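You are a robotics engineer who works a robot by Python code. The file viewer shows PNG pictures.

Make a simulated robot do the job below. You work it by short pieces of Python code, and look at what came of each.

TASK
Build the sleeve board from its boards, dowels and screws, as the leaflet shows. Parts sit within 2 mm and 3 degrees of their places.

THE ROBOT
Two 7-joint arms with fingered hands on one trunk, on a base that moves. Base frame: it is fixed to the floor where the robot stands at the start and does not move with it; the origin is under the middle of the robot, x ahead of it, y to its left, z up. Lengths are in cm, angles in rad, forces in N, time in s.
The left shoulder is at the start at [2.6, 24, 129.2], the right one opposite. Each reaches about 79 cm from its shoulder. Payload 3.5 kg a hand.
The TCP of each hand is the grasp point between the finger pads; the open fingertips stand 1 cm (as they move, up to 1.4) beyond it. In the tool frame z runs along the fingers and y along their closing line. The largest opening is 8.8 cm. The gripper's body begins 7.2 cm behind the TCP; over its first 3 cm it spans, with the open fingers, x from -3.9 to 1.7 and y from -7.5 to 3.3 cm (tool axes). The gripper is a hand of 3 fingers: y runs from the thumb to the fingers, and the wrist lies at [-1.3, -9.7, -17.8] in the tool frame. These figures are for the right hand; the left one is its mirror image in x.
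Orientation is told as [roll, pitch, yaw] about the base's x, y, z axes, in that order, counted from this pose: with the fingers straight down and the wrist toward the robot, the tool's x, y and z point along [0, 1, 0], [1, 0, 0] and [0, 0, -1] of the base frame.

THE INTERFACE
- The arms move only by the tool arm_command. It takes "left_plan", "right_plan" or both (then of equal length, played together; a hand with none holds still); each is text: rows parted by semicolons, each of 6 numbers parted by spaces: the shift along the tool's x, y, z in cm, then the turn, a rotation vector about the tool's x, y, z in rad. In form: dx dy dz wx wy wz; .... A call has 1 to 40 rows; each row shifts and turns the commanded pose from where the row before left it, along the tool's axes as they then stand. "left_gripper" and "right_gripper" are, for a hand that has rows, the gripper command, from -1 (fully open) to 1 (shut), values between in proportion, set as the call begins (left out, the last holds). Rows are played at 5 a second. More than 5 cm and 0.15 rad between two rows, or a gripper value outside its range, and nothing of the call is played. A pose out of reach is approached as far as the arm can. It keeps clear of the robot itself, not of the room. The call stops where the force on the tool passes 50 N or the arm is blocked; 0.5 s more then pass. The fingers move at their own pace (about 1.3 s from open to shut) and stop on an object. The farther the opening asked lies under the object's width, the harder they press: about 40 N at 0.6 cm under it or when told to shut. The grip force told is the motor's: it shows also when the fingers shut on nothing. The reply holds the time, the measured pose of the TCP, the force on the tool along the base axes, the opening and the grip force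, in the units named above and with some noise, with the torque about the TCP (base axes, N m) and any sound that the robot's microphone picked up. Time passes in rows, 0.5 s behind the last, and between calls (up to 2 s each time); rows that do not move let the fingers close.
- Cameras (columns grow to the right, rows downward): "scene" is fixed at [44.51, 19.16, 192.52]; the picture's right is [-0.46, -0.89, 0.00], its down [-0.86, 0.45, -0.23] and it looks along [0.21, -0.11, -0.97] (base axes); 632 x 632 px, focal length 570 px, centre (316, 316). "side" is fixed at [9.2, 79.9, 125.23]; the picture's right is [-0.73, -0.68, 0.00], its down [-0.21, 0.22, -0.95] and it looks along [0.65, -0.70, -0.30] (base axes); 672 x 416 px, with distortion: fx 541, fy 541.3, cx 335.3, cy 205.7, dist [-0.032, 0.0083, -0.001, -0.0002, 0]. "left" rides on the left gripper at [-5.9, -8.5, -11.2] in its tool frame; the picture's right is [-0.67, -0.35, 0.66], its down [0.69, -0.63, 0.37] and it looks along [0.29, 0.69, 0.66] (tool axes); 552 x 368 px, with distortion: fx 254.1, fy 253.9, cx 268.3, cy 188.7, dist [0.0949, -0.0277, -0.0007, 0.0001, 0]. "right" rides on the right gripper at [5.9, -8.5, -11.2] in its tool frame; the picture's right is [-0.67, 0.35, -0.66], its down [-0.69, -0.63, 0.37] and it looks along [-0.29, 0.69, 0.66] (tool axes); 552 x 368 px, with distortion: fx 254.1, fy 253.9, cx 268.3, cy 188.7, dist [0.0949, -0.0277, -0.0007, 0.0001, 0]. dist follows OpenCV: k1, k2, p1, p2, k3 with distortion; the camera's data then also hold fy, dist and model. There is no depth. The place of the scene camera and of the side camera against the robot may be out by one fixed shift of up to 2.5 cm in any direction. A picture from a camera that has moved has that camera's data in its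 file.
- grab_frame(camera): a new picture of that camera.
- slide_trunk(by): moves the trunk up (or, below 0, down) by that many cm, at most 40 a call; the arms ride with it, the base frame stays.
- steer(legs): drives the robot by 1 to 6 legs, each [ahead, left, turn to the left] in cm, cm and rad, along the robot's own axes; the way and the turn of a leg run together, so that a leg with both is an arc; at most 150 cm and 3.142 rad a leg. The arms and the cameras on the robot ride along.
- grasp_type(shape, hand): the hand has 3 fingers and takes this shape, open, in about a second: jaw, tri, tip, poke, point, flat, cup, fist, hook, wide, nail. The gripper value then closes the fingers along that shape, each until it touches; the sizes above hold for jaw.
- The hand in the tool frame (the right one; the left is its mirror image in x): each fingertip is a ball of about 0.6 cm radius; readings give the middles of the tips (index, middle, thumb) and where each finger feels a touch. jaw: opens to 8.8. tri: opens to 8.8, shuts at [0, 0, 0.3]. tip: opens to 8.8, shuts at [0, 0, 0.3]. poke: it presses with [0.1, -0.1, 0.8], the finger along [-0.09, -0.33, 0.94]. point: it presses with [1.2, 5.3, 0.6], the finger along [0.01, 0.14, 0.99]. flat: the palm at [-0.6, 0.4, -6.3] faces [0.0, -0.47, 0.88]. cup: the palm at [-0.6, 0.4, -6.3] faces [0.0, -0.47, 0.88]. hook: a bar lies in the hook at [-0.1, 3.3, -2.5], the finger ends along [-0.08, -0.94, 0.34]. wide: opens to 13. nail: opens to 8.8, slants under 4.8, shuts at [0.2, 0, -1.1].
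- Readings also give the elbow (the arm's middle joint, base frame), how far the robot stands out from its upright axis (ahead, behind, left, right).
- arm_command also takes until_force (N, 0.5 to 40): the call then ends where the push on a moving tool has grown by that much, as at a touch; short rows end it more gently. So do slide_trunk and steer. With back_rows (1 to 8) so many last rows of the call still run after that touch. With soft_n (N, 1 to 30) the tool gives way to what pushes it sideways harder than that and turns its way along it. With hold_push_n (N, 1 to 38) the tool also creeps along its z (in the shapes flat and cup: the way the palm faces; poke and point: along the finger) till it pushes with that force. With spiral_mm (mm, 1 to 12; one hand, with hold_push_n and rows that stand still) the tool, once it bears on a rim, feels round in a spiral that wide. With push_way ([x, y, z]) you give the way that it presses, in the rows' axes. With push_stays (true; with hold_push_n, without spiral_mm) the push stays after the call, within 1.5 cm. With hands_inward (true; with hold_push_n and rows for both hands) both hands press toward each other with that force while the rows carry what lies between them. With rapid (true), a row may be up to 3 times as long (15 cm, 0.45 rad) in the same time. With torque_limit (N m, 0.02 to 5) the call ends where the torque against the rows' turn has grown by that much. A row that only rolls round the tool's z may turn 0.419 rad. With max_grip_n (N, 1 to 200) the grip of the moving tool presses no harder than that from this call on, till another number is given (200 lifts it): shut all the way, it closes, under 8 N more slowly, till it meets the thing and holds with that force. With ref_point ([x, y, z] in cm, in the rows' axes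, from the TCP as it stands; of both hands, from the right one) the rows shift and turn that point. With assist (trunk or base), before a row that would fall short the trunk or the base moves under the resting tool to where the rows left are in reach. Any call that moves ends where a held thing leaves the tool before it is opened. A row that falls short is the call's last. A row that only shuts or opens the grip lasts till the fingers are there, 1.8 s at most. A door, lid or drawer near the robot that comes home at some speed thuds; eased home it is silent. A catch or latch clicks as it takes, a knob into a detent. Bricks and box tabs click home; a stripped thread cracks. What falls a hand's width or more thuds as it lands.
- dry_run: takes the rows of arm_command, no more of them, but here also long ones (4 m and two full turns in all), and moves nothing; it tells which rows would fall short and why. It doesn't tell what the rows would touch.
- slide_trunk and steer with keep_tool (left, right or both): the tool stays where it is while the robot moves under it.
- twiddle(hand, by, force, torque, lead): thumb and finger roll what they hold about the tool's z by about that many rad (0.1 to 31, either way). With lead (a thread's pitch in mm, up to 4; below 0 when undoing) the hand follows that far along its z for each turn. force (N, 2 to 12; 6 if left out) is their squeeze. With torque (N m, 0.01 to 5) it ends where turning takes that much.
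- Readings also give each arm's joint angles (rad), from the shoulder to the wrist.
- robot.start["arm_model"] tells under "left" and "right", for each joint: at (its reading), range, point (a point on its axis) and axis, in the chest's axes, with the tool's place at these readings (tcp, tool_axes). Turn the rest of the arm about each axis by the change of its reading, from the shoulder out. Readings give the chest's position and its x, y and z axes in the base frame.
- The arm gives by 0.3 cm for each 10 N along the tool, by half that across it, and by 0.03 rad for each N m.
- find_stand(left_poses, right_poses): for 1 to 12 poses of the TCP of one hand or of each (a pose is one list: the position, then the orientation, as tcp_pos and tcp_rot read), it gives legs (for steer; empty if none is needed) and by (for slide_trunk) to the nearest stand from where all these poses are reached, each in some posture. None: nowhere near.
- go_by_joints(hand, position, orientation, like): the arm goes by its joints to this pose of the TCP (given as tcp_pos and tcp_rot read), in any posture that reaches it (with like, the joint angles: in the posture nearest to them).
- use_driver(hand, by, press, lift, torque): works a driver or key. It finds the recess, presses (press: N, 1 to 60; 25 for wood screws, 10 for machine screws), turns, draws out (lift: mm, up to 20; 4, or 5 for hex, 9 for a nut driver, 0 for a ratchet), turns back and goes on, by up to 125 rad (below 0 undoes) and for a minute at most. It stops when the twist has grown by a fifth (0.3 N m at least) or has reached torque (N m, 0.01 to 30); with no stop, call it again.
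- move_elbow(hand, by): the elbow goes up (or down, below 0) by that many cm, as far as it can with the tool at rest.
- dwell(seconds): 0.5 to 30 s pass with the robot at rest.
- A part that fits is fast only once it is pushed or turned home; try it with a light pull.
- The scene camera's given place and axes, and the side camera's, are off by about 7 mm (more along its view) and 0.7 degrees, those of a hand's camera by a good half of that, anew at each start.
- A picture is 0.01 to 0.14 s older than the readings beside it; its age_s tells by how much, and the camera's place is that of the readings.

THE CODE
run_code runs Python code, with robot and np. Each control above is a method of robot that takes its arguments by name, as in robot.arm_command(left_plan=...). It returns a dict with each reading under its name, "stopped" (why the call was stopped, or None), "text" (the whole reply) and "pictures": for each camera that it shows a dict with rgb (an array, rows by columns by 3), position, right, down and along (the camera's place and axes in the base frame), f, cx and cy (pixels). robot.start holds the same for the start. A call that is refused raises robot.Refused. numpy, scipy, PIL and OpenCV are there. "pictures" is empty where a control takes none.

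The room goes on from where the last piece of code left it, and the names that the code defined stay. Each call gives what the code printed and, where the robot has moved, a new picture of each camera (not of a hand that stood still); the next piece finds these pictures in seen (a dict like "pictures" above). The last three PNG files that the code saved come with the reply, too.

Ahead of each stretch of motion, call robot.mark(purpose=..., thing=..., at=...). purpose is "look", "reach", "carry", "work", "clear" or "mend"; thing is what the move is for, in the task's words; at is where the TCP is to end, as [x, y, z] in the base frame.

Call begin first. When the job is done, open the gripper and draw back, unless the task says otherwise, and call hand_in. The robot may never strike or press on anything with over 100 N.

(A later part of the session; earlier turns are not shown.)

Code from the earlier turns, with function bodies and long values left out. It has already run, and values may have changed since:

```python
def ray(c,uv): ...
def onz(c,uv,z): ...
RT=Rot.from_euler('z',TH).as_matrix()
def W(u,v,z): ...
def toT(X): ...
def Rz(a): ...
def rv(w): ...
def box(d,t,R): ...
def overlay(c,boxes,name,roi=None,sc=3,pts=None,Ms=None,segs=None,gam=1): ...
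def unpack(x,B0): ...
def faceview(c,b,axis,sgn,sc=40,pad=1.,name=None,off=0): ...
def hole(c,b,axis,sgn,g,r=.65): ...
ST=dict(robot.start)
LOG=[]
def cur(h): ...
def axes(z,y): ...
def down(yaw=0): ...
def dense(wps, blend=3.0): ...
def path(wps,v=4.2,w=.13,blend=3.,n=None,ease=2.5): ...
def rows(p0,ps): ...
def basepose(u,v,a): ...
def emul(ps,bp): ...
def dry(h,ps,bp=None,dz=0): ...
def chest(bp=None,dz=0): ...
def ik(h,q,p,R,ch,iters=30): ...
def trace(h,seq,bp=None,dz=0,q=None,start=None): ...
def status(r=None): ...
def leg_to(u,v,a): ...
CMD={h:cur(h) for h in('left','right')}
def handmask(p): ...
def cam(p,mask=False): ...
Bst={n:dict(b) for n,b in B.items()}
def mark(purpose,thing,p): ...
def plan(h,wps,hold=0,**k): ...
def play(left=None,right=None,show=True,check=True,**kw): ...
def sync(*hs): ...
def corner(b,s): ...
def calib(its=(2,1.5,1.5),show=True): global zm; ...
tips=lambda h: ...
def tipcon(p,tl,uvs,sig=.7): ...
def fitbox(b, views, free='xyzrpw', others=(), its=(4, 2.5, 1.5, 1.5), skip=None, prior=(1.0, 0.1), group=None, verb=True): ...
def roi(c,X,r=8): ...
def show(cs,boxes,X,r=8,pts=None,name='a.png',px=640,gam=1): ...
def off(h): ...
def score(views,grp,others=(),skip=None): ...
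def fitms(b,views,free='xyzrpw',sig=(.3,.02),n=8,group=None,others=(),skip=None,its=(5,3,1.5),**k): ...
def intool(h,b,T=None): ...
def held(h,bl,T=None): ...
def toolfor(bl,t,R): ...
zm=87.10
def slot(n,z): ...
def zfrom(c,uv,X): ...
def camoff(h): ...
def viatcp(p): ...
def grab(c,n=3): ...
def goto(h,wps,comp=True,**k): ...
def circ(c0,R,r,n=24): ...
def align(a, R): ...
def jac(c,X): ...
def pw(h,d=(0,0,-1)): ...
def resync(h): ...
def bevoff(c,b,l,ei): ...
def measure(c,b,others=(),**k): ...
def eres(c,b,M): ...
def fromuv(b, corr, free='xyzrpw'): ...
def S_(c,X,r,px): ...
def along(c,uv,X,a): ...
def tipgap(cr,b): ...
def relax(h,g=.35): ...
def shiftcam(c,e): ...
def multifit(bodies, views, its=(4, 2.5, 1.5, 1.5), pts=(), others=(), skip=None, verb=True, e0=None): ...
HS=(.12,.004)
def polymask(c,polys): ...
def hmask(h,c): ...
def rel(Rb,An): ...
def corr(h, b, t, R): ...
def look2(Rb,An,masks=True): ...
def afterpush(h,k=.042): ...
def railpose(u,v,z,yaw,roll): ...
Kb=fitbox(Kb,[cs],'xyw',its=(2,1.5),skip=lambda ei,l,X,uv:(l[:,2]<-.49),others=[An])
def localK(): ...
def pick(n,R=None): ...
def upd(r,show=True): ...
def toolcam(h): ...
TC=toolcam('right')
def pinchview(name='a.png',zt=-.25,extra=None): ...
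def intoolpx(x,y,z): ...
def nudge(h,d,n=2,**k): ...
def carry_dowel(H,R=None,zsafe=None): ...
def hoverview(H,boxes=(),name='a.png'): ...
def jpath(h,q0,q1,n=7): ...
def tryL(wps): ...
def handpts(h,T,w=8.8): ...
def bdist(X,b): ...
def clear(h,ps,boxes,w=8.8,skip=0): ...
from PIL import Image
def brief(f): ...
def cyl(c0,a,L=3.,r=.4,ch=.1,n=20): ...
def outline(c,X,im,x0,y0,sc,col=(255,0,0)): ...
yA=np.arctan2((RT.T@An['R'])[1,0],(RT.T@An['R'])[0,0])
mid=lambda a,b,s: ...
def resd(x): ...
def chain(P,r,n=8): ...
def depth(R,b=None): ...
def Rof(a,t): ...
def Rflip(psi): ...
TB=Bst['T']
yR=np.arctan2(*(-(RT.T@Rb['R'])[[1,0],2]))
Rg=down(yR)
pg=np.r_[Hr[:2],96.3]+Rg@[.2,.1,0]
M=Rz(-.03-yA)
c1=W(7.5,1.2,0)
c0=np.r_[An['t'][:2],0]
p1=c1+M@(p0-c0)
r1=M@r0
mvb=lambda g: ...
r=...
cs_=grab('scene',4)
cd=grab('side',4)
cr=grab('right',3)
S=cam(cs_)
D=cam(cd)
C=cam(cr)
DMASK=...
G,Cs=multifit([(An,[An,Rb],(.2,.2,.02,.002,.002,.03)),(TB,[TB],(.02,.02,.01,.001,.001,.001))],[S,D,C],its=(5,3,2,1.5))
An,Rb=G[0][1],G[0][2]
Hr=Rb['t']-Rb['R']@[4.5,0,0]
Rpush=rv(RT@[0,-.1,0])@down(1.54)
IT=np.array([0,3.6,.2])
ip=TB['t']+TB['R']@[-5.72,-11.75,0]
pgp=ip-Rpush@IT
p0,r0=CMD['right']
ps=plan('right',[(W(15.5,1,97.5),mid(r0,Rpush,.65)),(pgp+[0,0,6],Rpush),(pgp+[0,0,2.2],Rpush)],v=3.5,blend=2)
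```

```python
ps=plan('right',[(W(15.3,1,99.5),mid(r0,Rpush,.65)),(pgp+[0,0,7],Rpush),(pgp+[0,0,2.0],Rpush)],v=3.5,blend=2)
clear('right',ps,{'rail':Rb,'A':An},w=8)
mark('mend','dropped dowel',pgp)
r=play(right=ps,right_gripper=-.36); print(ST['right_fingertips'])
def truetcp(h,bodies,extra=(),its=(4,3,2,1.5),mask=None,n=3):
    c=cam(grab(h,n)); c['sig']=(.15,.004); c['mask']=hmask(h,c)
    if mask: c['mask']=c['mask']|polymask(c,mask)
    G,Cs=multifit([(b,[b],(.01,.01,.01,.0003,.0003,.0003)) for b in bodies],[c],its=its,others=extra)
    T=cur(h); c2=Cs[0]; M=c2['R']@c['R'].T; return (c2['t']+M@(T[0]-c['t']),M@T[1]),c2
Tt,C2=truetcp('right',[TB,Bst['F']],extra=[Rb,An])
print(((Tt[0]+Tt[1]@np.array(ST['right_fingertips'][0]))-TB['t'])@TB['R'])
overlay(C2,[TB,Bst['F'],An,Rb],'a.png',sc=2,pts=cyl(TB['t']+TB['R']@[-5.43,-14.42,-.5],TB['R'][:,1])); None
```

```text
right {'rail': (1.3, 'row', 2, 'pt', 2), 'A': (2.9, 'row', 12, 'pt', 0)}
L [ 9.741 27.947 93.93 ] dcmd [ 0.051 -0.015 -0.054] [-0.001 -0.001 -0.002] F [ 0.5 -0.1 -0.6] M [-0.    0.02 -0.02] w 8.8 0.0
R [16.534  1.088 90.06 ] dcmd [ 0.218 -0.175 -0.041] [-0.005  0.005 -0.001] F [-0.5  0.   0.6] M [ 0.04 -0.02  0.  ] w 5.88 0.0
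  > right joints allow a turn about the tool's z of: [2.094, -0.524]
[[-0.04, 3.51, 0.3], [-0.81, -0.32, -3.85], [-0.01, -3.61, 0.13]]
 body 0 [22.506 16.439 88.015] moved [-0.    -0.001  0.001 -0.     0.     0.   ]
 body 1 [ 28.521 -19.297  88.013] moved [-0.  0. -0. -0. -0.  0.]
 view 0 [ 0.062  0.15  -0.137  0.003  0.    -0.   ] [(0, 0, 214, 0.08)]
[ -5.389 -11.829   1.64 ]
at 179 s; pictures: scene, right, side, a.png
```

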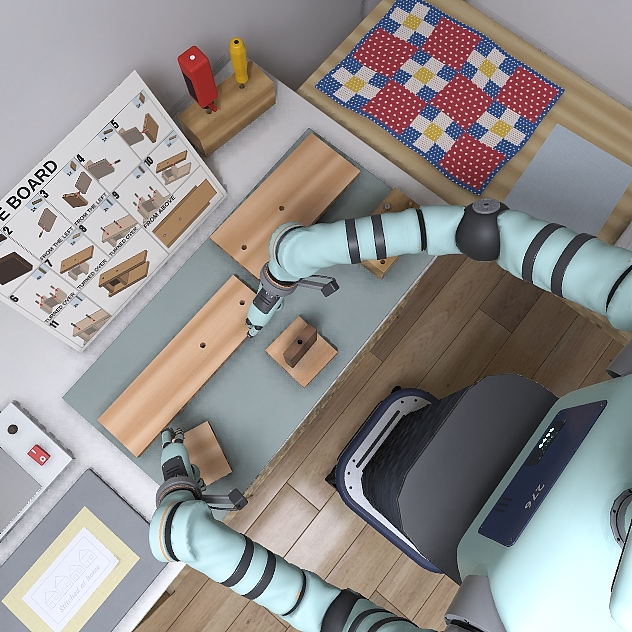

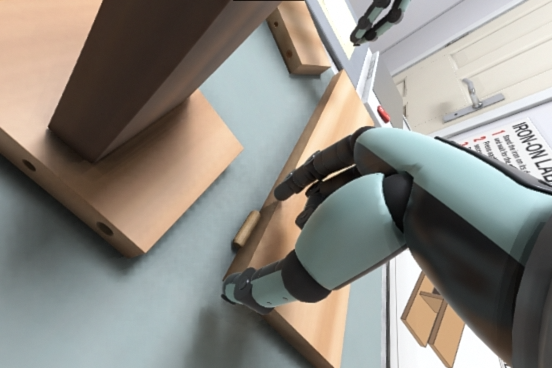

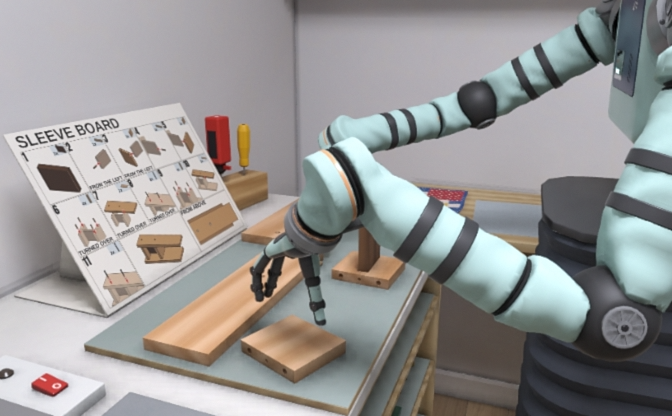

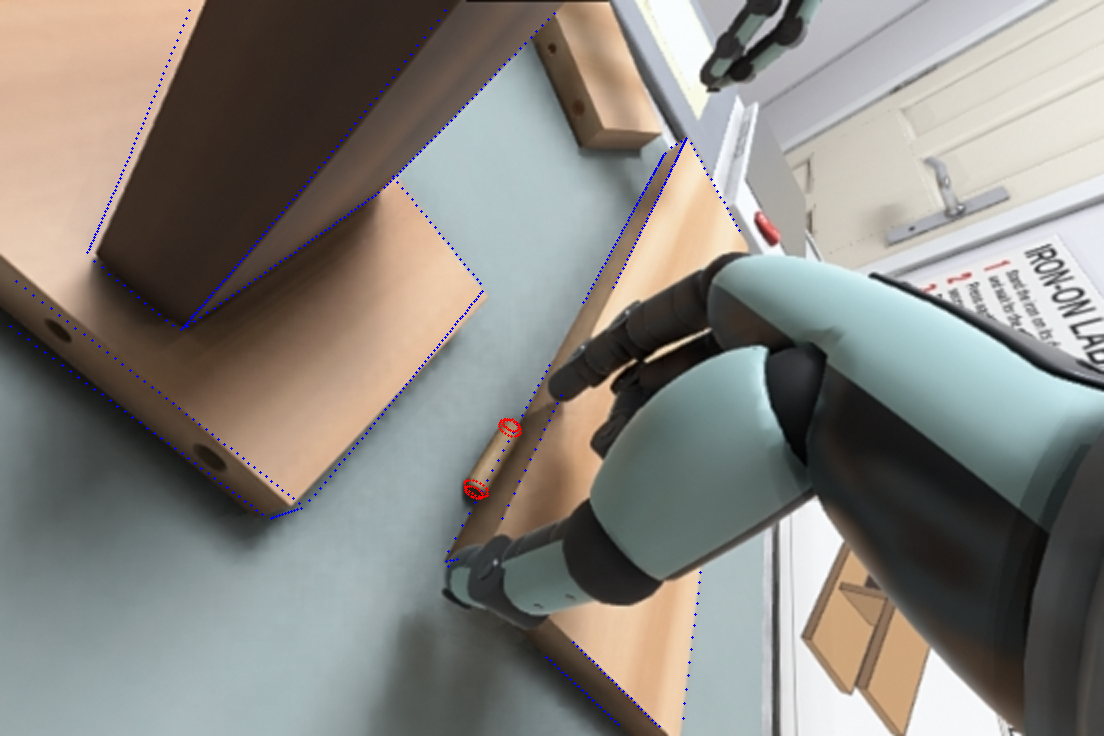

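```python
p0,r0=CMD['right']; L=lambda x,y,z:TB['R']@np.array([x,y,z],float)
ps=plan('right',[(p0+L(-.33,0,-.4),r0),(p0+L(-.33,0,-1.72),r0),(p0+L(-.33,-4.75,-1.72),r0)],v=.55,blend=.3,ease=1.5)
mark('mend','dropped dowel',ps[-1][0])
r=play(right=ps,until_force=6); print(ST.get('right_touch'))
Tt,C2=truetcp('right',[TB,Bst['F']],extra=[Rb,An])
print(((Tt[0]+Tt[1]@np.array(ST['right_fingertips'][0]))-TB['t'])@TB['R'])
show([C2,cam(grab('scene',4))],[TB],TB['t']+L(-5.43,-18.6,-.5),4,pts=cyl(TB['t']+L(-5.43,-18.6,-.5),TB['R'][:,1]))
```

```text
L [ 9.755 27.93  93.93 ] dcmd [ 0.065 -0.032 -0.054] [-0.001 -0.001 -0.002] F [ 0.4 -0.6  0. ] M [0.02 0.   0.  ] w 8.8 0.1
R [15.821 -3.706 88.48 ] dcmd [-0.026 -0.23   0.099] [-0.005  0.003 -0.001] F [ 0.4 -0.6  0.4] M [ 0.    0.   -0.01] w 5.89 0.0
  > right joints allow a turn about the tool's z of: [2.269, -0.698]
None
 body 0 [22.51  16.43  88.013] moved [ 0.004 -0.009 -0.001  0.     0.     0.   ]
 body 1 [ 28.516 -19.288  88.015] moved [-0.004  0.009  0.002  0.    -0.     0.   ]
 view 0 [ 0.149  0.156 -0.11   0.002  0.001 -0.001] [(0, 0, 182, 0.12), (1, 0, 56, 0.08)]
[ -5.871 -16.645   0.075]
at 183 s; pictures: scene, right, side, a.png
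```

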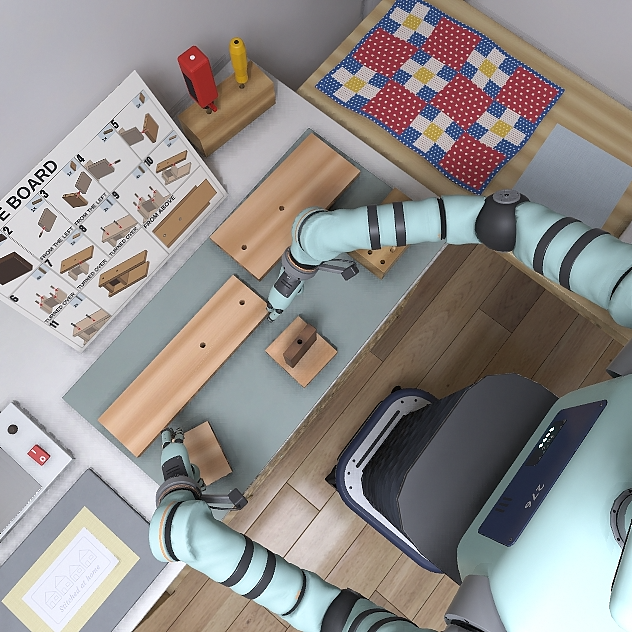

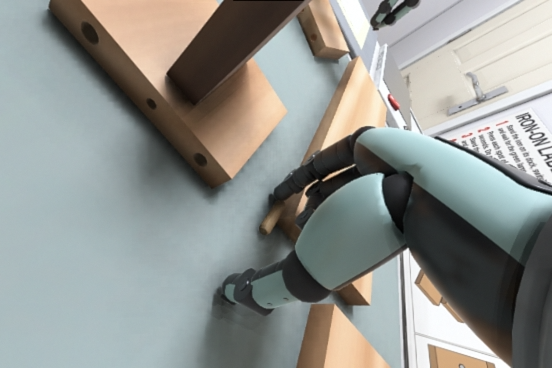

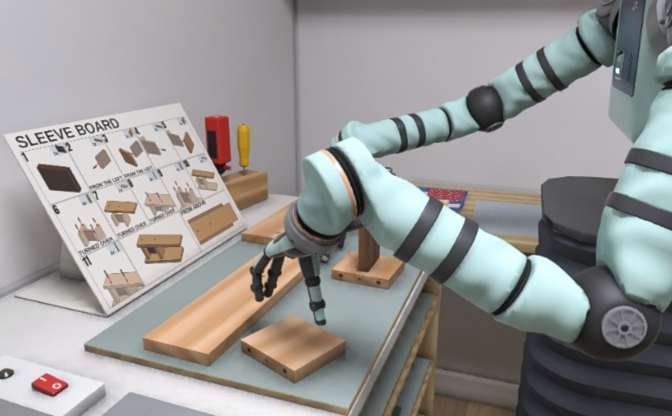

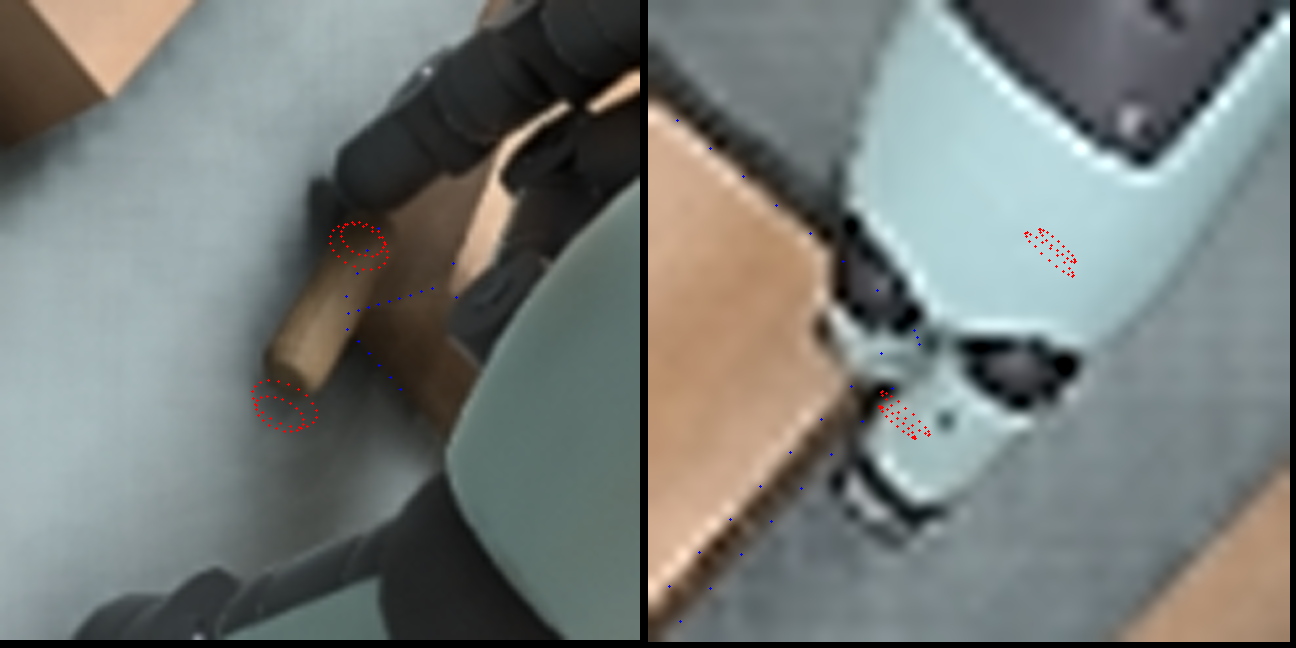

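```python
q=roi(C2,TB['t']+L(-5.43,-18.6,-.5),4); sc=640/(q[2]-q[0]); e=np.array([(292,378)])/sc+[int(q[0]),int(q[1])]
Er=onz(C2,e,zm+.4)[0]; print((Er-TB['t'])@TB['R'])
Dax=TB['R'][:,1].copy()
Rt45=RT@Rz(-.029)@RT.T@axes([0,.707,-.707],[1,0,0]); PT=np.array([0,-.06,.28])
pin=Er+.65*Dax; pin[2]=zm+.62; pg=pin-Rt45@PT
p0,r0=CMD['right']
ps=plan('right',[(p0+L(0,.35,.3),r0),(p0+L(0,.2,3),mid(r0,Rt45,.08)),(pg+L(0,-1.2,4),mid(r0,Rt45,.85)),(pg+L(0,-.5,1.6),Rt45)],v=2.5,blend=1.2)
print(len(ps)); clear('right',ps,{'rail':Rb,'A':An,'K':Kb,'T':TB},w=3); trace('right',[(pg,Rt45)])
mark('mend','dropped dowel',pg)
r=play(right=ps[:4],show=False); r=play(right=ps[4:],right_gripper=.53); print(ST['right_fingertips'])
Tt,C2=truetcp('right',[TB,Bst['F']],extra=[Rb,An]); print(toT(Tt[0]))
show([C2,cam(grab('scene',4))],[TB],Er+1.5*Dax,4,pts=cyl(Er+1.5*Dax,Dax))
```

```text
[ -5.492 -19.593  -0.501]
17
right {'rail': (3.7, 'row', 16, 'pt', 15), 'A': (1.4, 'row', 16, 'pt', 2), 'K': (4.6, 'row', 16, 'pt', 13), 'T': (-0.5, 'row', 0, 'pt', 1)}
[ 0.45  0.33 -0.63  1.36  0.82 -0.64  1.02] 0.00 0.000 elbow [-17. -31. 104.] wrist [  6. -16. 100.]
L [ 9.755 27.93  93.93 ] dcmd [ 0.065 -0.032 -0.054] [-0.001 -0.001 -0.002] F [0.8 0.2 0.4] M [-0.01 -0.01  0.01] w 8.8 0.1
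R [16.554 -3.235 89.53 ] dcmd [ 0.05  -0.2   -0.001] [ 0.003 -0.001  0.004] F [ 0.8 -0.1  0.3] M [-0.01  0.01 -0.02] w 1.83 0.1
  > right joints allow a turn about the tool's z of: [2.094, -0.349]
[[-0.02, 1.54, 0.38], [-0.73, -0.27, -3.88], [-0.02, -1.7, 0.37]]
 body 0 [22.506 16.436 88.015] moved [-0.    -0.004  0.     0.     0.     0.   ]
 body 1 [ 28.521 -19.294  88.013] moved [ 0.     0.003  0.001  0.    -0.    -0.   ]
 view 0 [ 0.041  0.252 -0.226 -0.005  0.001 -0.004] [(0, 0, 246, 0.06), (1, 0, 69, 0.1)]
[16.595 -3.078 89.278]
at 187 s; pictures: scene, right, side, a.png
```

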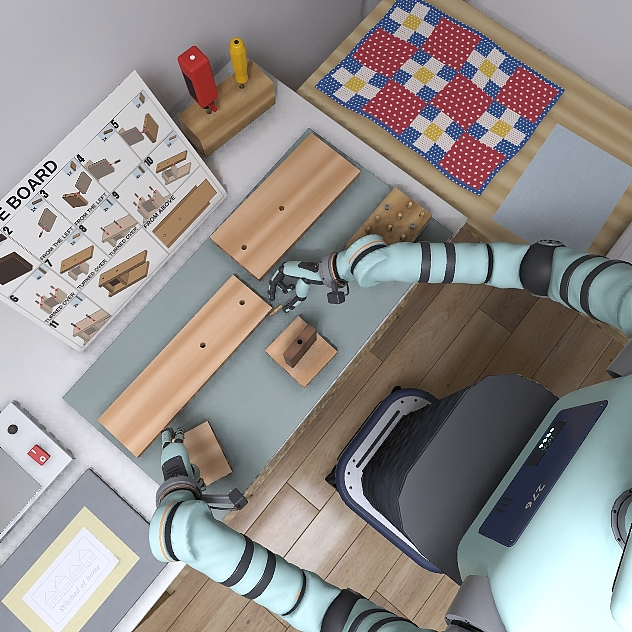

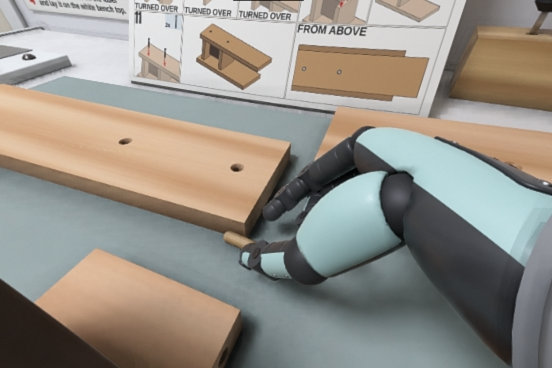

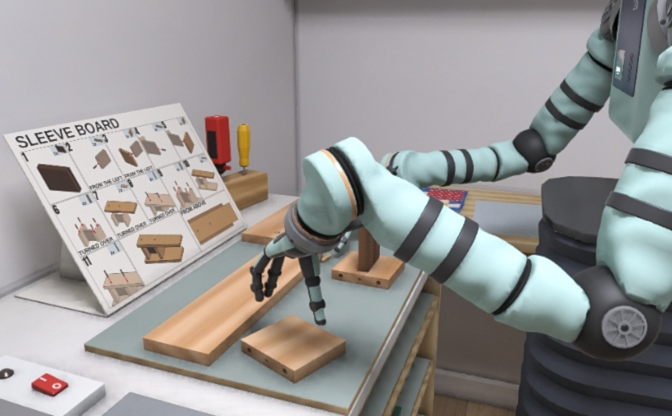

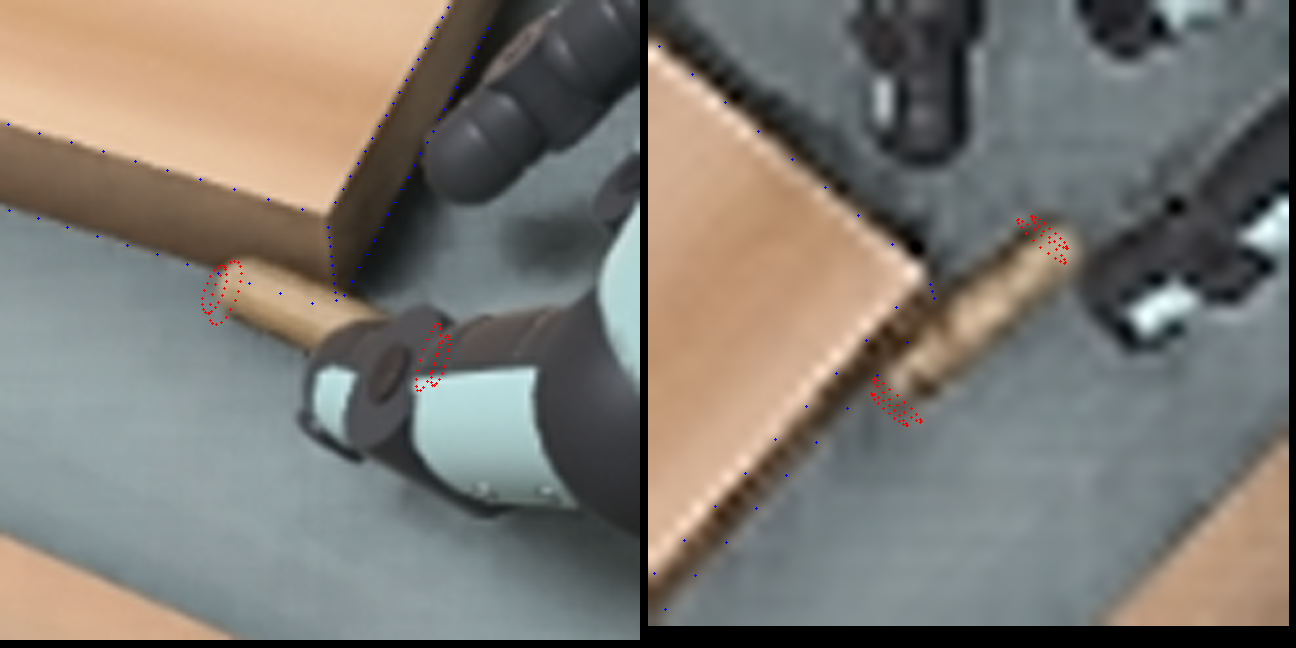

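```python
S=cam(grab('scene',6)); q=roi(S,Er+1.5*Dax,4); sc=640/(q[2]-q[0]); e=np.array([(1066-648,236),(903-648,387)])/sc+[int(q[0]),int(q[1])]
E=onz(S,e,zm+.42); print(toT(E),np.linalg.norm(E[1]-E[0]))
Dax=(E[1]-E[0])/np.linalg.norm(E[1]-E[0]); Dc=E.mean(0); Dc[2]=zm+.4; yd=np.arctan2(-(Dax@RT)[0],(Dax@RT)[1]); print(yd)
im=overlay(C2,[],None,roi=(210,210,280,270),sc=10); outline(C2,cyl(Dc,Dax),im,210,210,10); Image.fromarray(im).save('a.png')
Rw=RT@Rz(yd)@RT.T@axes([0,.707,-.707],[1,0,0]); PT=np.array([0,-.06,.33])
pin=Dc-.8*Dax; pin[2]=zm+.72; d=pin-(Tt[0]+Tt[1]@PT); print(d@RT)
p0,r0=CMD['right']; pg=p0+r0@PT+d-Rw@PT
r=play(right=plan('right',[(p0+(pg-p0)*[.9,.9,.45],Rw),(pg,Rw)],v=.6,blend=.3,ease=1.5),until_force=6)
r=play(right=[CMD['right']]*5,hold_push_n=3.5,push_way=pw('right')); print(ST['right_fingertips'],ST.get('right_touch'))
cr=grab('right',3); S=cam(grab('scene',4)); show([cam(cr),S],[TB],Dc,3,name='b.png')
```

```text
[[16.252 -3.079 87.533]
 [16.581 -0.312 87.533]] 2.7867279395584648
-0.11814077342423128
[-0.22   0.354 -1.211]
L [ 9.774 27.922 93.93 ] dcmd [ 0.084 -0.039 -0.054] [-0.    -0.001 -0.002] F [ 0.5  0.5 -0.1] M [ 0.    0.   -0.01] w 8.8 0.0
R [16.263 -2.948 88.31 ] dcmd [ 0.    -0.264 -0.011] [-0.008 -0.001 -0.002] F [ 0.2 -0.6  0. ] M [-0.06  0.01 -0.01] w 1.83 0.1
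  > right joints allow a turn about the tool's z of: [1.047, -1.571]
L [ 9.742 27.924 93.94 ] dcmd [ 0.052 -0.037 -0.044] [-0.001 -0.001 -0.002] F [-0.4  0.6  0. ] M [0.01 0.01 0.03] w 8.8 0.0
R [16.154 -2.847 88.16 ] dcmd [-0.109 -0.163 -0.161] [-0.005 -0.002  0.   ] F [ 0.5 -0.2  2.5] M [-0.02 -0.   -0.03] w 2.1 0.0
  > right_touch: [[-0.42, 1.69, 0.98], -, [-0.36, -1.72, 0.84]]
  > right joints allow a turn about the tool's z of: [1.047, -1.571]
[[-0.02, 1.54, 0.38], [-0.73, -0.27, -3.88], [0.04, -1.61, 0.15]] [[-0.42, 1.69, 0.98], None, [-0.36, -1.72, 0.84]]
at 190 s; pictures: scene, right, side, a.png, b.png
```

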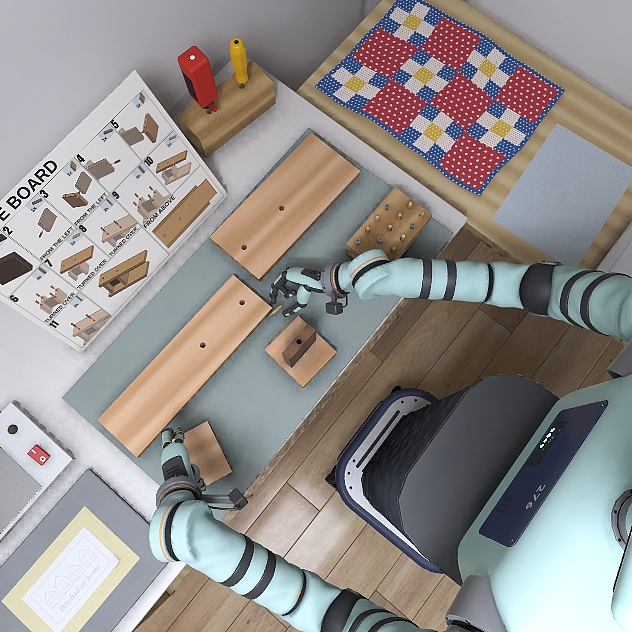

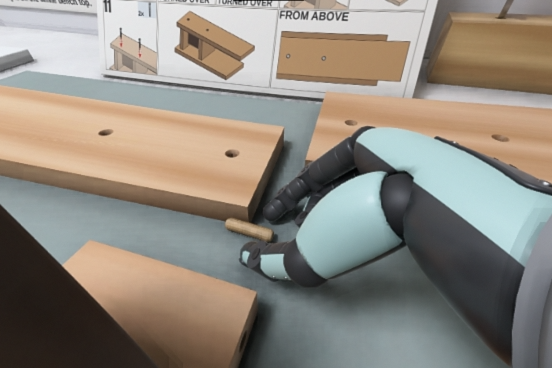

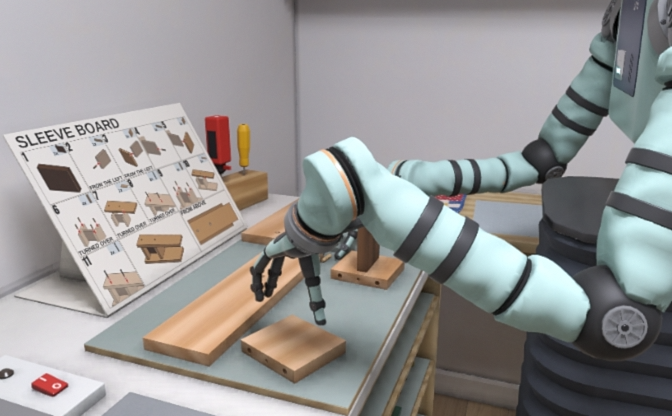

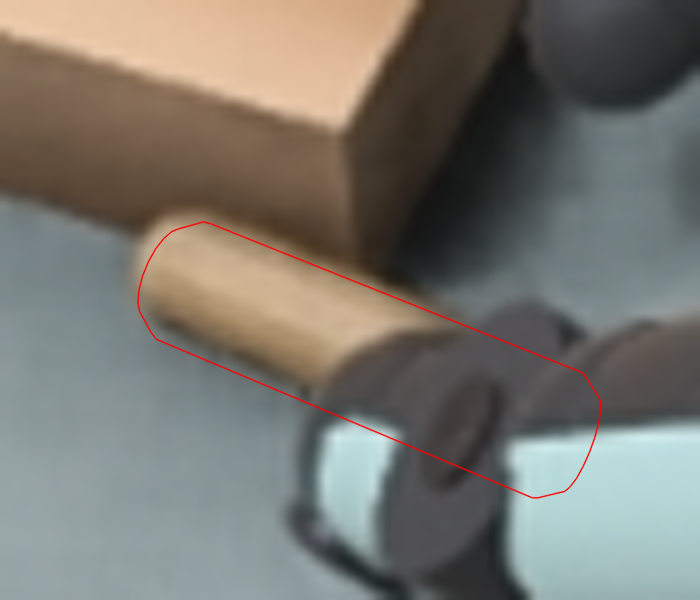

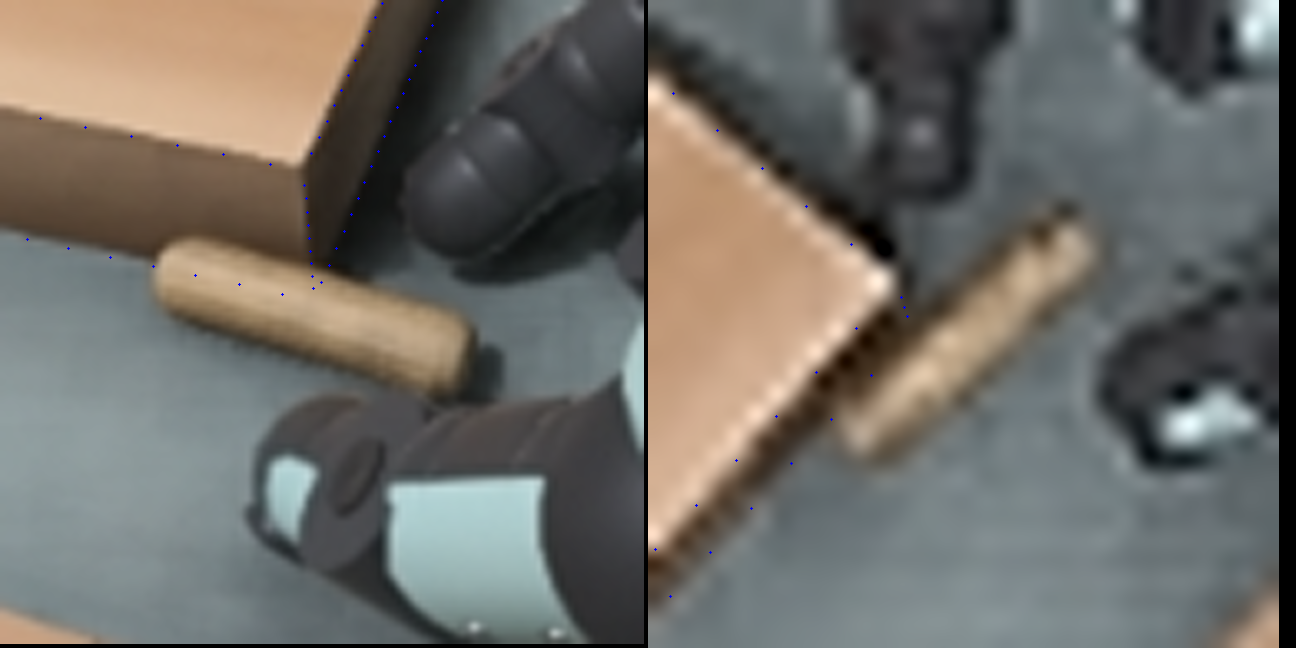

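```python
S=cam(grab('scene',8)); D=cam(grab('side',4)); D['mask']=DMASK; C=cam(cr); C['sig']=HS; C['mask']=hmask('right',C)
S['mask']=polymask(S,[[(268,270),(340,255),(350,320),(305,312),(280,318),(268,305)]])
G,Cs=multifit([(An,[An],(.1,.1,.02,.002,.002,.02)),(Rb,[Rb],(.1,.1,.05,.004,.004,.02)),(TB,[TB],(.02,.02,.01,.001,.001,.001))],[S,D,C],its=(4,3,2,1.5))
An,Rb=G[0][1],G[1][1]; print(RT.T@An['R'],RT.T@Rb['R'])
g,dia=hole(S,Rb,0,-1,(0,0)); Hr=Rb['t']+Rb['R']@[-4.5,g[0],g[1]]; print(g,dia,toT(Hr)); Hr[2]=97.93
show(Cs[:2],[An,Rb],Rb['t']-[0,0,1],8,name='a.png')
DA=np.array([.707,0,.707]); DTo=np.array([0,-.06,.28])+.35*np.array([-.707,0,.707])+2.25*DA
def Rflip(psi): return align(DA,RT@Rz(psi)@RT.T@axes([.707,0,-.707],[0,1,0]))
resync('right'); p0,r0=CMD['right']
for psi in(-1.2,-.9,-.6):
    Rf=Rflip(psi); pg=Hr+[0,0,.5]-Rf@DTo
    wps=[(p0+RT@[-.25,-.1,1.8],r0),(W(14.5,-2,96),mid(r0,Rf,.35)),(pg+RT@[2.2,-.8,1.2],mid(r0,Rf,.85)),(pg,Rf)]
    ps=plan('right',wps,v=3,w=.14,blend=1.6,ease=2.5); print(psi,len(ps)); clear('right',ps,{'rail':Rb,'A':An,'K':Kb},w=.6)
    print(min(bdist(np.array([p+R@DTo for p,R in ps]),Rb))); trace('right',wps[-1:]); print(dry('right',ps)[:100])
```

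```text
body 0 [ 7.641  1.6   88.014] moved [ 0.151  0.154  0.025  0.001 -0.002 -0.06 ]
 body 1 [ 7.655  1.555 93.475] moved [ 0.128  0.044 -0.001  0.     0.001 -0.008]
 body 2 [22.486 16.441 88.013] moved [-0.02   0.001 -0.001  0.    -0.002  0.001]
 view 0 [ 0.001  0.002 -0.042 -0.     0.    -0.   ] [(0, 0, 44, 0.29), (1, 0, 109, 0.13), (2, 0, 115, 0.04)]
 view 1 [ 0.028 -0.05  -0.02   0.     0.     0.   ] [(0, 0, 91, 0.1), (1, 0, 33, 0.04), (2, 0, 184, 0.2)]
 view 2 [ 0.071  0.109 -0.133 -0.003  0.002 -0.005] [(0, 0, 82, 0.05), (2, 0, 250, 0.12)]
[[ 0.996 -0.085 -0.002]
 [-0.085 -0.996 -0.002]
 [-0.002  0.002 -1.   ]] [[-0.003 -0.017 -1.   ]
 [ 0.001 -1.     0.017]
 [-1.    -0.001  0.003]]
[-0.006  0.015] 0.8840584436947593 [ 7.653  1.558 97.975]
-1.2 15
right {'rail': (1.7, 'row', 14, 'pt', 0), 'A': (1.7, 'row', 0, 'pt', 7), 'K': (4.7, 'row', 0, 'pt', 13)}
0.45507254481580084
[ 0.65 -0.14 -0.92  1.58  0.32 -2.37  1.13] 0.00 0.000 elbow [-15. -16. 105.] wrist [ -6.   9. 114.]
every row is in reach
right fingertips at the last pose, as now bent (base frame): [[63.7, 14.5, 100
-0.9 16
right {'rail': (1.7, 'row', 15, 'pt', 0), 'A': (1.7, 'row', 0, 'pt', 7), 'K': (4.7, 'row', 0, 'pt', 13)}
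0.45507254481580084
[ 0.66  0.05 -1.02  1.79  0.39 -2.16  0.92] 0.00 0.000 elbow [-13. -21. 105.] wrist [ -7.   5. 114.]
every row is in reach
right fingertips at the last pose, as now bent (base frame): [[63.2, 14.7, 100
-0.6 17
right {'rail': (1.7, 'row', 16, 'pt', 0), 'A': (1.7, 'row', 0, 'pt', 7), 'K': (4.7, 'row', 0, 'pt', 13)}
0.45507254481580084
[ 0.71  0.25 -1.09  1.95  0.45 -1.88  0.71] 0.00 0.000 elbow [-11. -27. 107.] wrist [ -8.   1. 114.]
every row is in reach
right fingertips at the last pose, as now bent (base frame): [[62.7, 14.8, 100
at 190 s; pictures: scene, side, a.png
```

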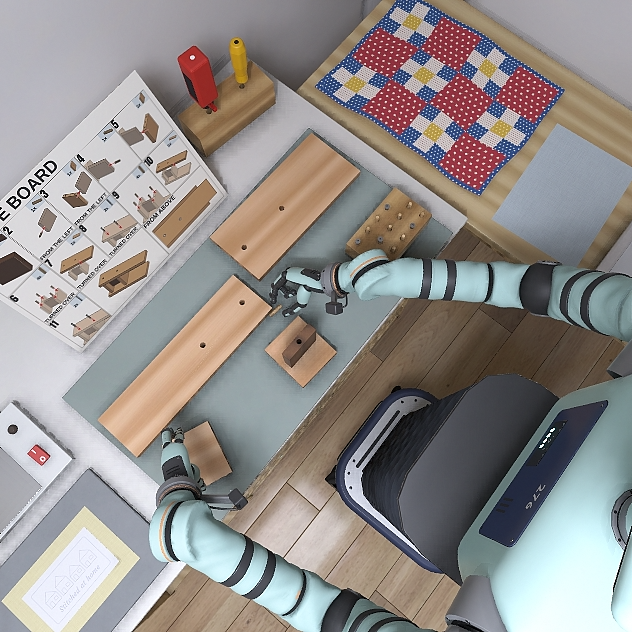

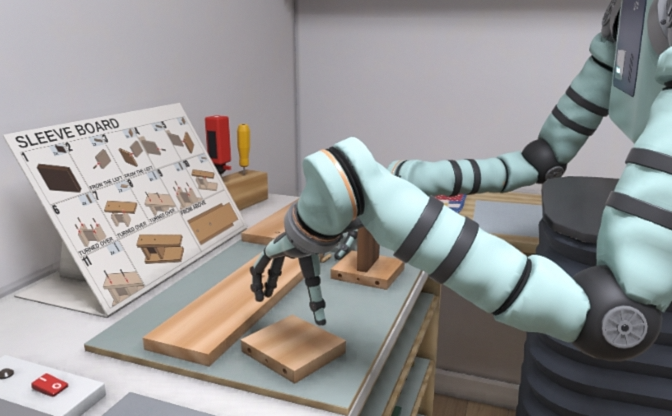

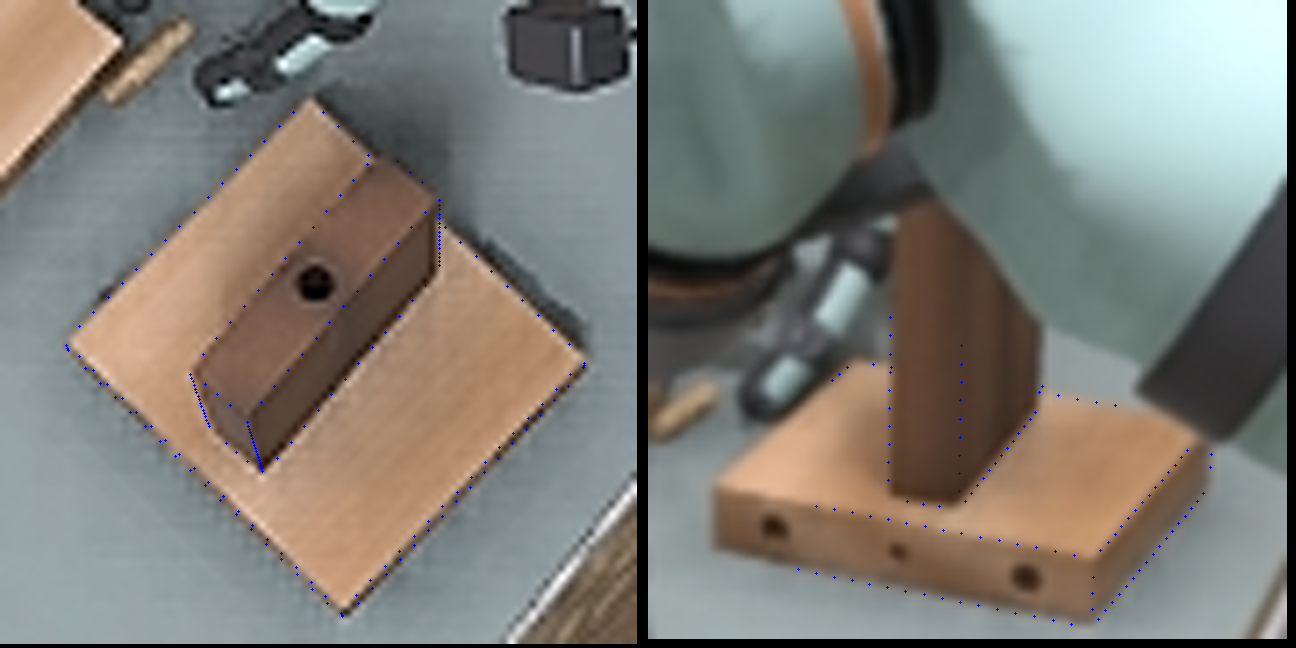

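```python
yaw=lambda b,i=0:float(np.arctan2((RT.T@b['R'])[1,i],(RT.T@b['R'])[0,i]))
S0=cam(cs_); S0['mask']=polymask(S0,[[(248,300),(300,285),(370,270),(370,345),(340,380),(315,378),(305,340),(255,325)]]); D0=cam(cd); D0['mask']=DMASK
G0,Cs0=multifit([(An,[An],(.1,.1,.02,.002,.002,.04)),(Rb,[Rb],(.1,.1,.05,.004,.004,.04))],[S0,D0],its=(4,3,2,1.5))
print('176 s',yaw(G0[0][1]),yaw(G0[1][1],2)-np.pi,'now',yaw(An),yaw(Rb,2)-np.pi)
a=overlay(S0,[],None,roi=(255,300,345,395),sc=7); b=overlay(S,[],None,roi=(255,300,345,395),sc=7)
Image.fromarray(np.concatenate([a,b],1)).save('a.png')
a=overlay(D0,[],None,roi=(320,220,420,300),sc=7); b=overlay(D,[],None,roi=(320,220,420,300),sc=7)
Image.fromarray(np.concatenate([a,b],1)).save('b.png')
```

```text
body 0 [ 7.515  1.575 88.017] moved [-0.125 -0.026  0.003 -0.    -0.     0.009]
 body 1 [ 7.558  1.491 93.466] moved [-0.097 -0.063 -0.009  0.     0.001  0.009]
 view 0 [ 0.013  0.008  0.002  0.    -0.     0.   ] [(0, 0, 15, 0.09), (1, 0, 64, 0.1)]
 view 1 [ 0.022  0.006 -0.006  0.    -0.     0.   ] [(0, 0, 94, 0.08), (1, 0, 36, 0.06)]
176 s -0.07591291557155937 -0.00803185888048219 now -0.08494977631799806 -0.017208770740564816
at 190 s; pictures: a.png, b.png
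```

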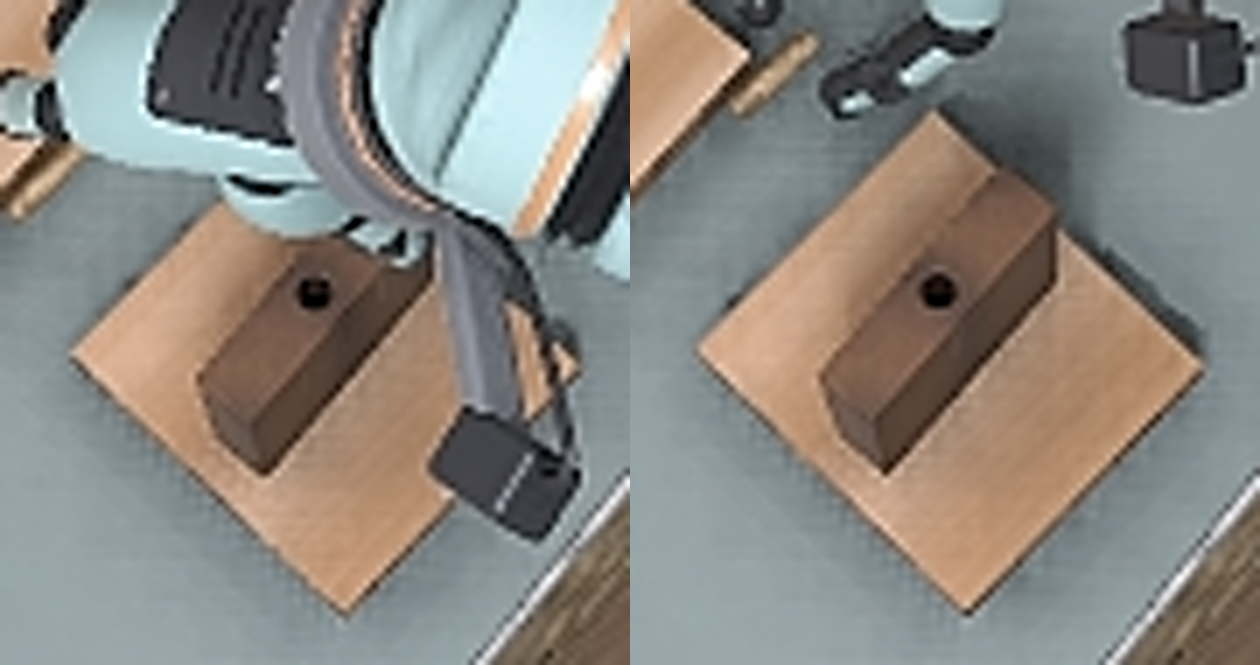

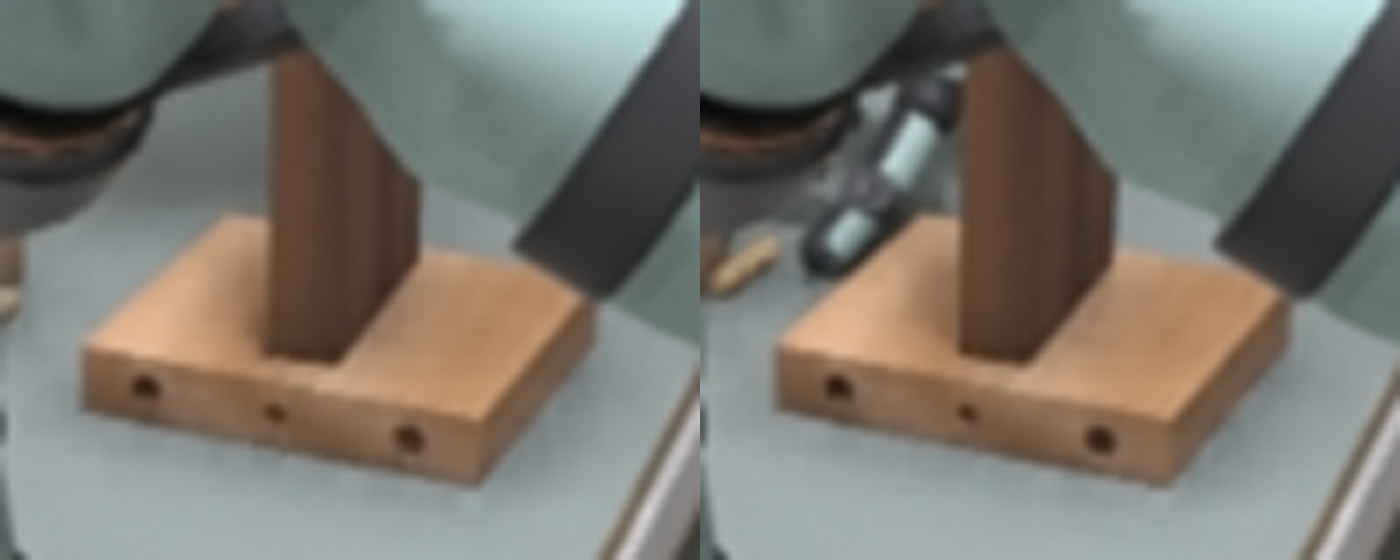

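```python
r=play(right=[CMD['right']]*5,right_gripper=1,max_grip_n=4.5,hold_push_n=3,push_way=pw('right'))
print(ST['right_fingertips'],ST.get('right_touch'))
cr=grab('right',3); TCc=dict(TC,rgb=cr['rgb'])
im=overlay(TCc,[],None,roi=(210,195,290,265),sc=10); outline(TC,cyl(DTo-1.5*DA,DA),im,210,195,10); Image.fromarray(im).save('a.png')
```

```text
L [ 9.725 27.91  93.95 ] dcmd [ 0.035 -0.051 -0.034] [-0.001 -0.001 -0.002] F [-0.1 -0.1  0.6] M [0.01 0.01 0.01] w 8.8 0.0
R [16.188 -2.971 87.99 ] dcmd [-0.075 -0.286 -0.17 ] [-0.005 -0.002  0.   ] F [-1.5 -0.9  2.6] M [-0.    0.02  0.01] w 1.3 4.2
  > right_touch: [[-0.04, 0.4, 0.36], -, [-0.38, -0.74, 0.71]]
  > right joints allow a turn about the tool's z of: [1.047, -1.571]
[[0.05, 0.91, 0.15], [-0.73, -0.3, -4.44], [0.13, -1.0, 0.16]] [[-0.04, 0.4, 0.36], None, [-0.38, -0.74, 0.71]]
at 192 s; pictures: scene, right, side, a.png
```

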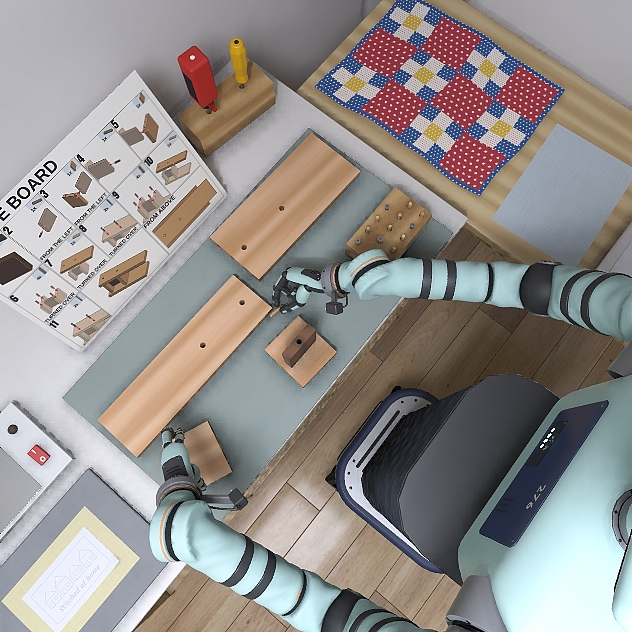

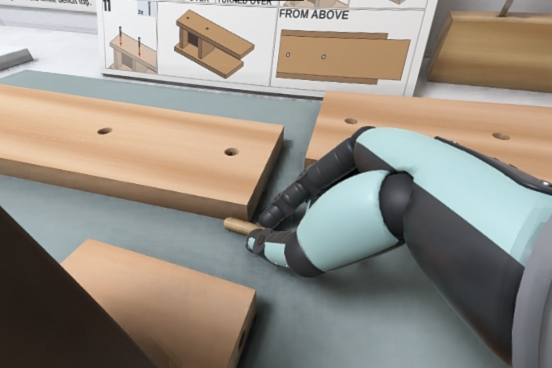

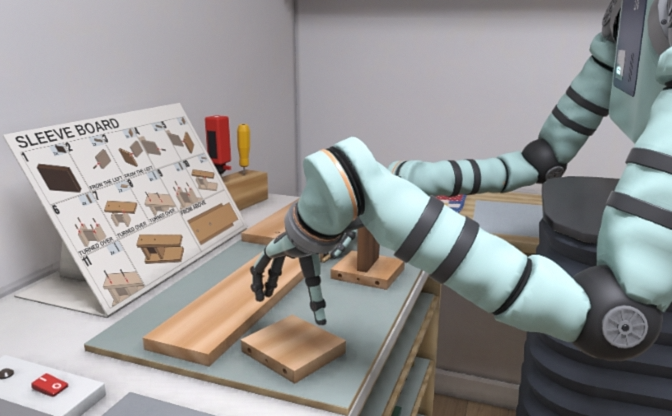

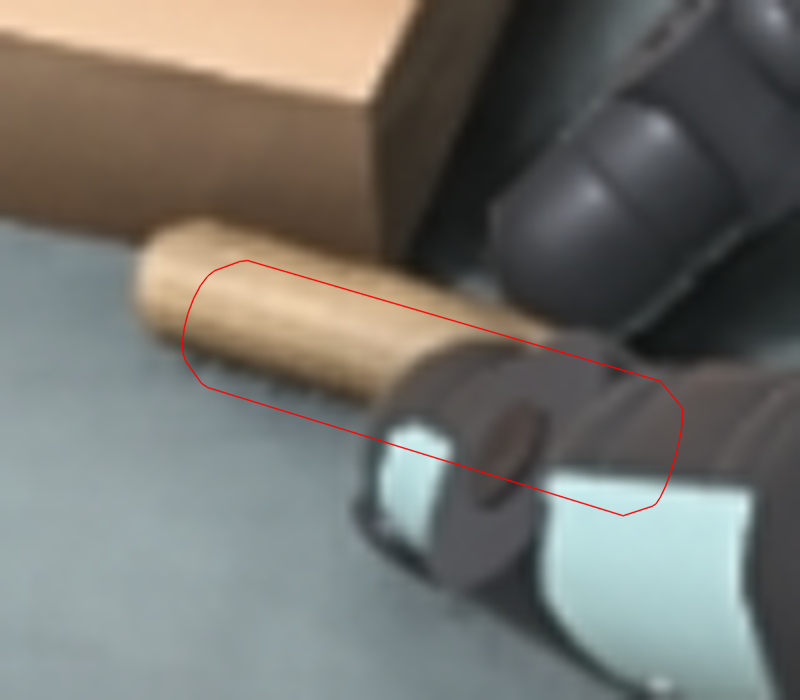

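```python
dn=np.array([-.707,0,.707])
def onpl(c,uv,n,k): d=ray(c,[uv])[0]; return c['t']+d*(k-c['t']@n)/(d@n)
e=onpl(TC,(225.6,222.8),dn,.37); print(e,'along',e@DA,'ball along',np.array(ST['right_fingertips'])[[0,2]]@DA,np.array(ST['right_fingertips'])[[0,2]]@dn)
Tt,C2=truetcp('right',[TB,Bst['F']],extra=[Rb,An]); print(toT(Tt[0]),(Tt[0]-Dc)@Dax)
S=cam(grab('scene',8)); show([C2,S],[TB],Dc,3,pts=np.r_[cyl(Dc,Dax),Tt[0]+np.array(ST['right_fingertips'])@Tt[1].T])
```

```text
[ 1.713 -0.013  2.236] along 2.7919180598924322 ball along [0.141 0.205] [0.071 0.021]
 body 0 [22.505 16.434 88.014] moved [-0.001 -0.005 -0.     0.    -0.     0.   ]
 body 1 [ 28.521 -19.292  88.014] moved [ 0.     0.004  0.001 -0.     0.    -0.   ]
 view 0 [ 0.103  0.225 -0.141 -0.003  0.001 -0.006] [(0, 0, 253, 0.08), (1, 0, 97, 0.08)]
[16.286 -2.832 87.829] -1.1440958572811242
at 192 s; pictures: a.png
```

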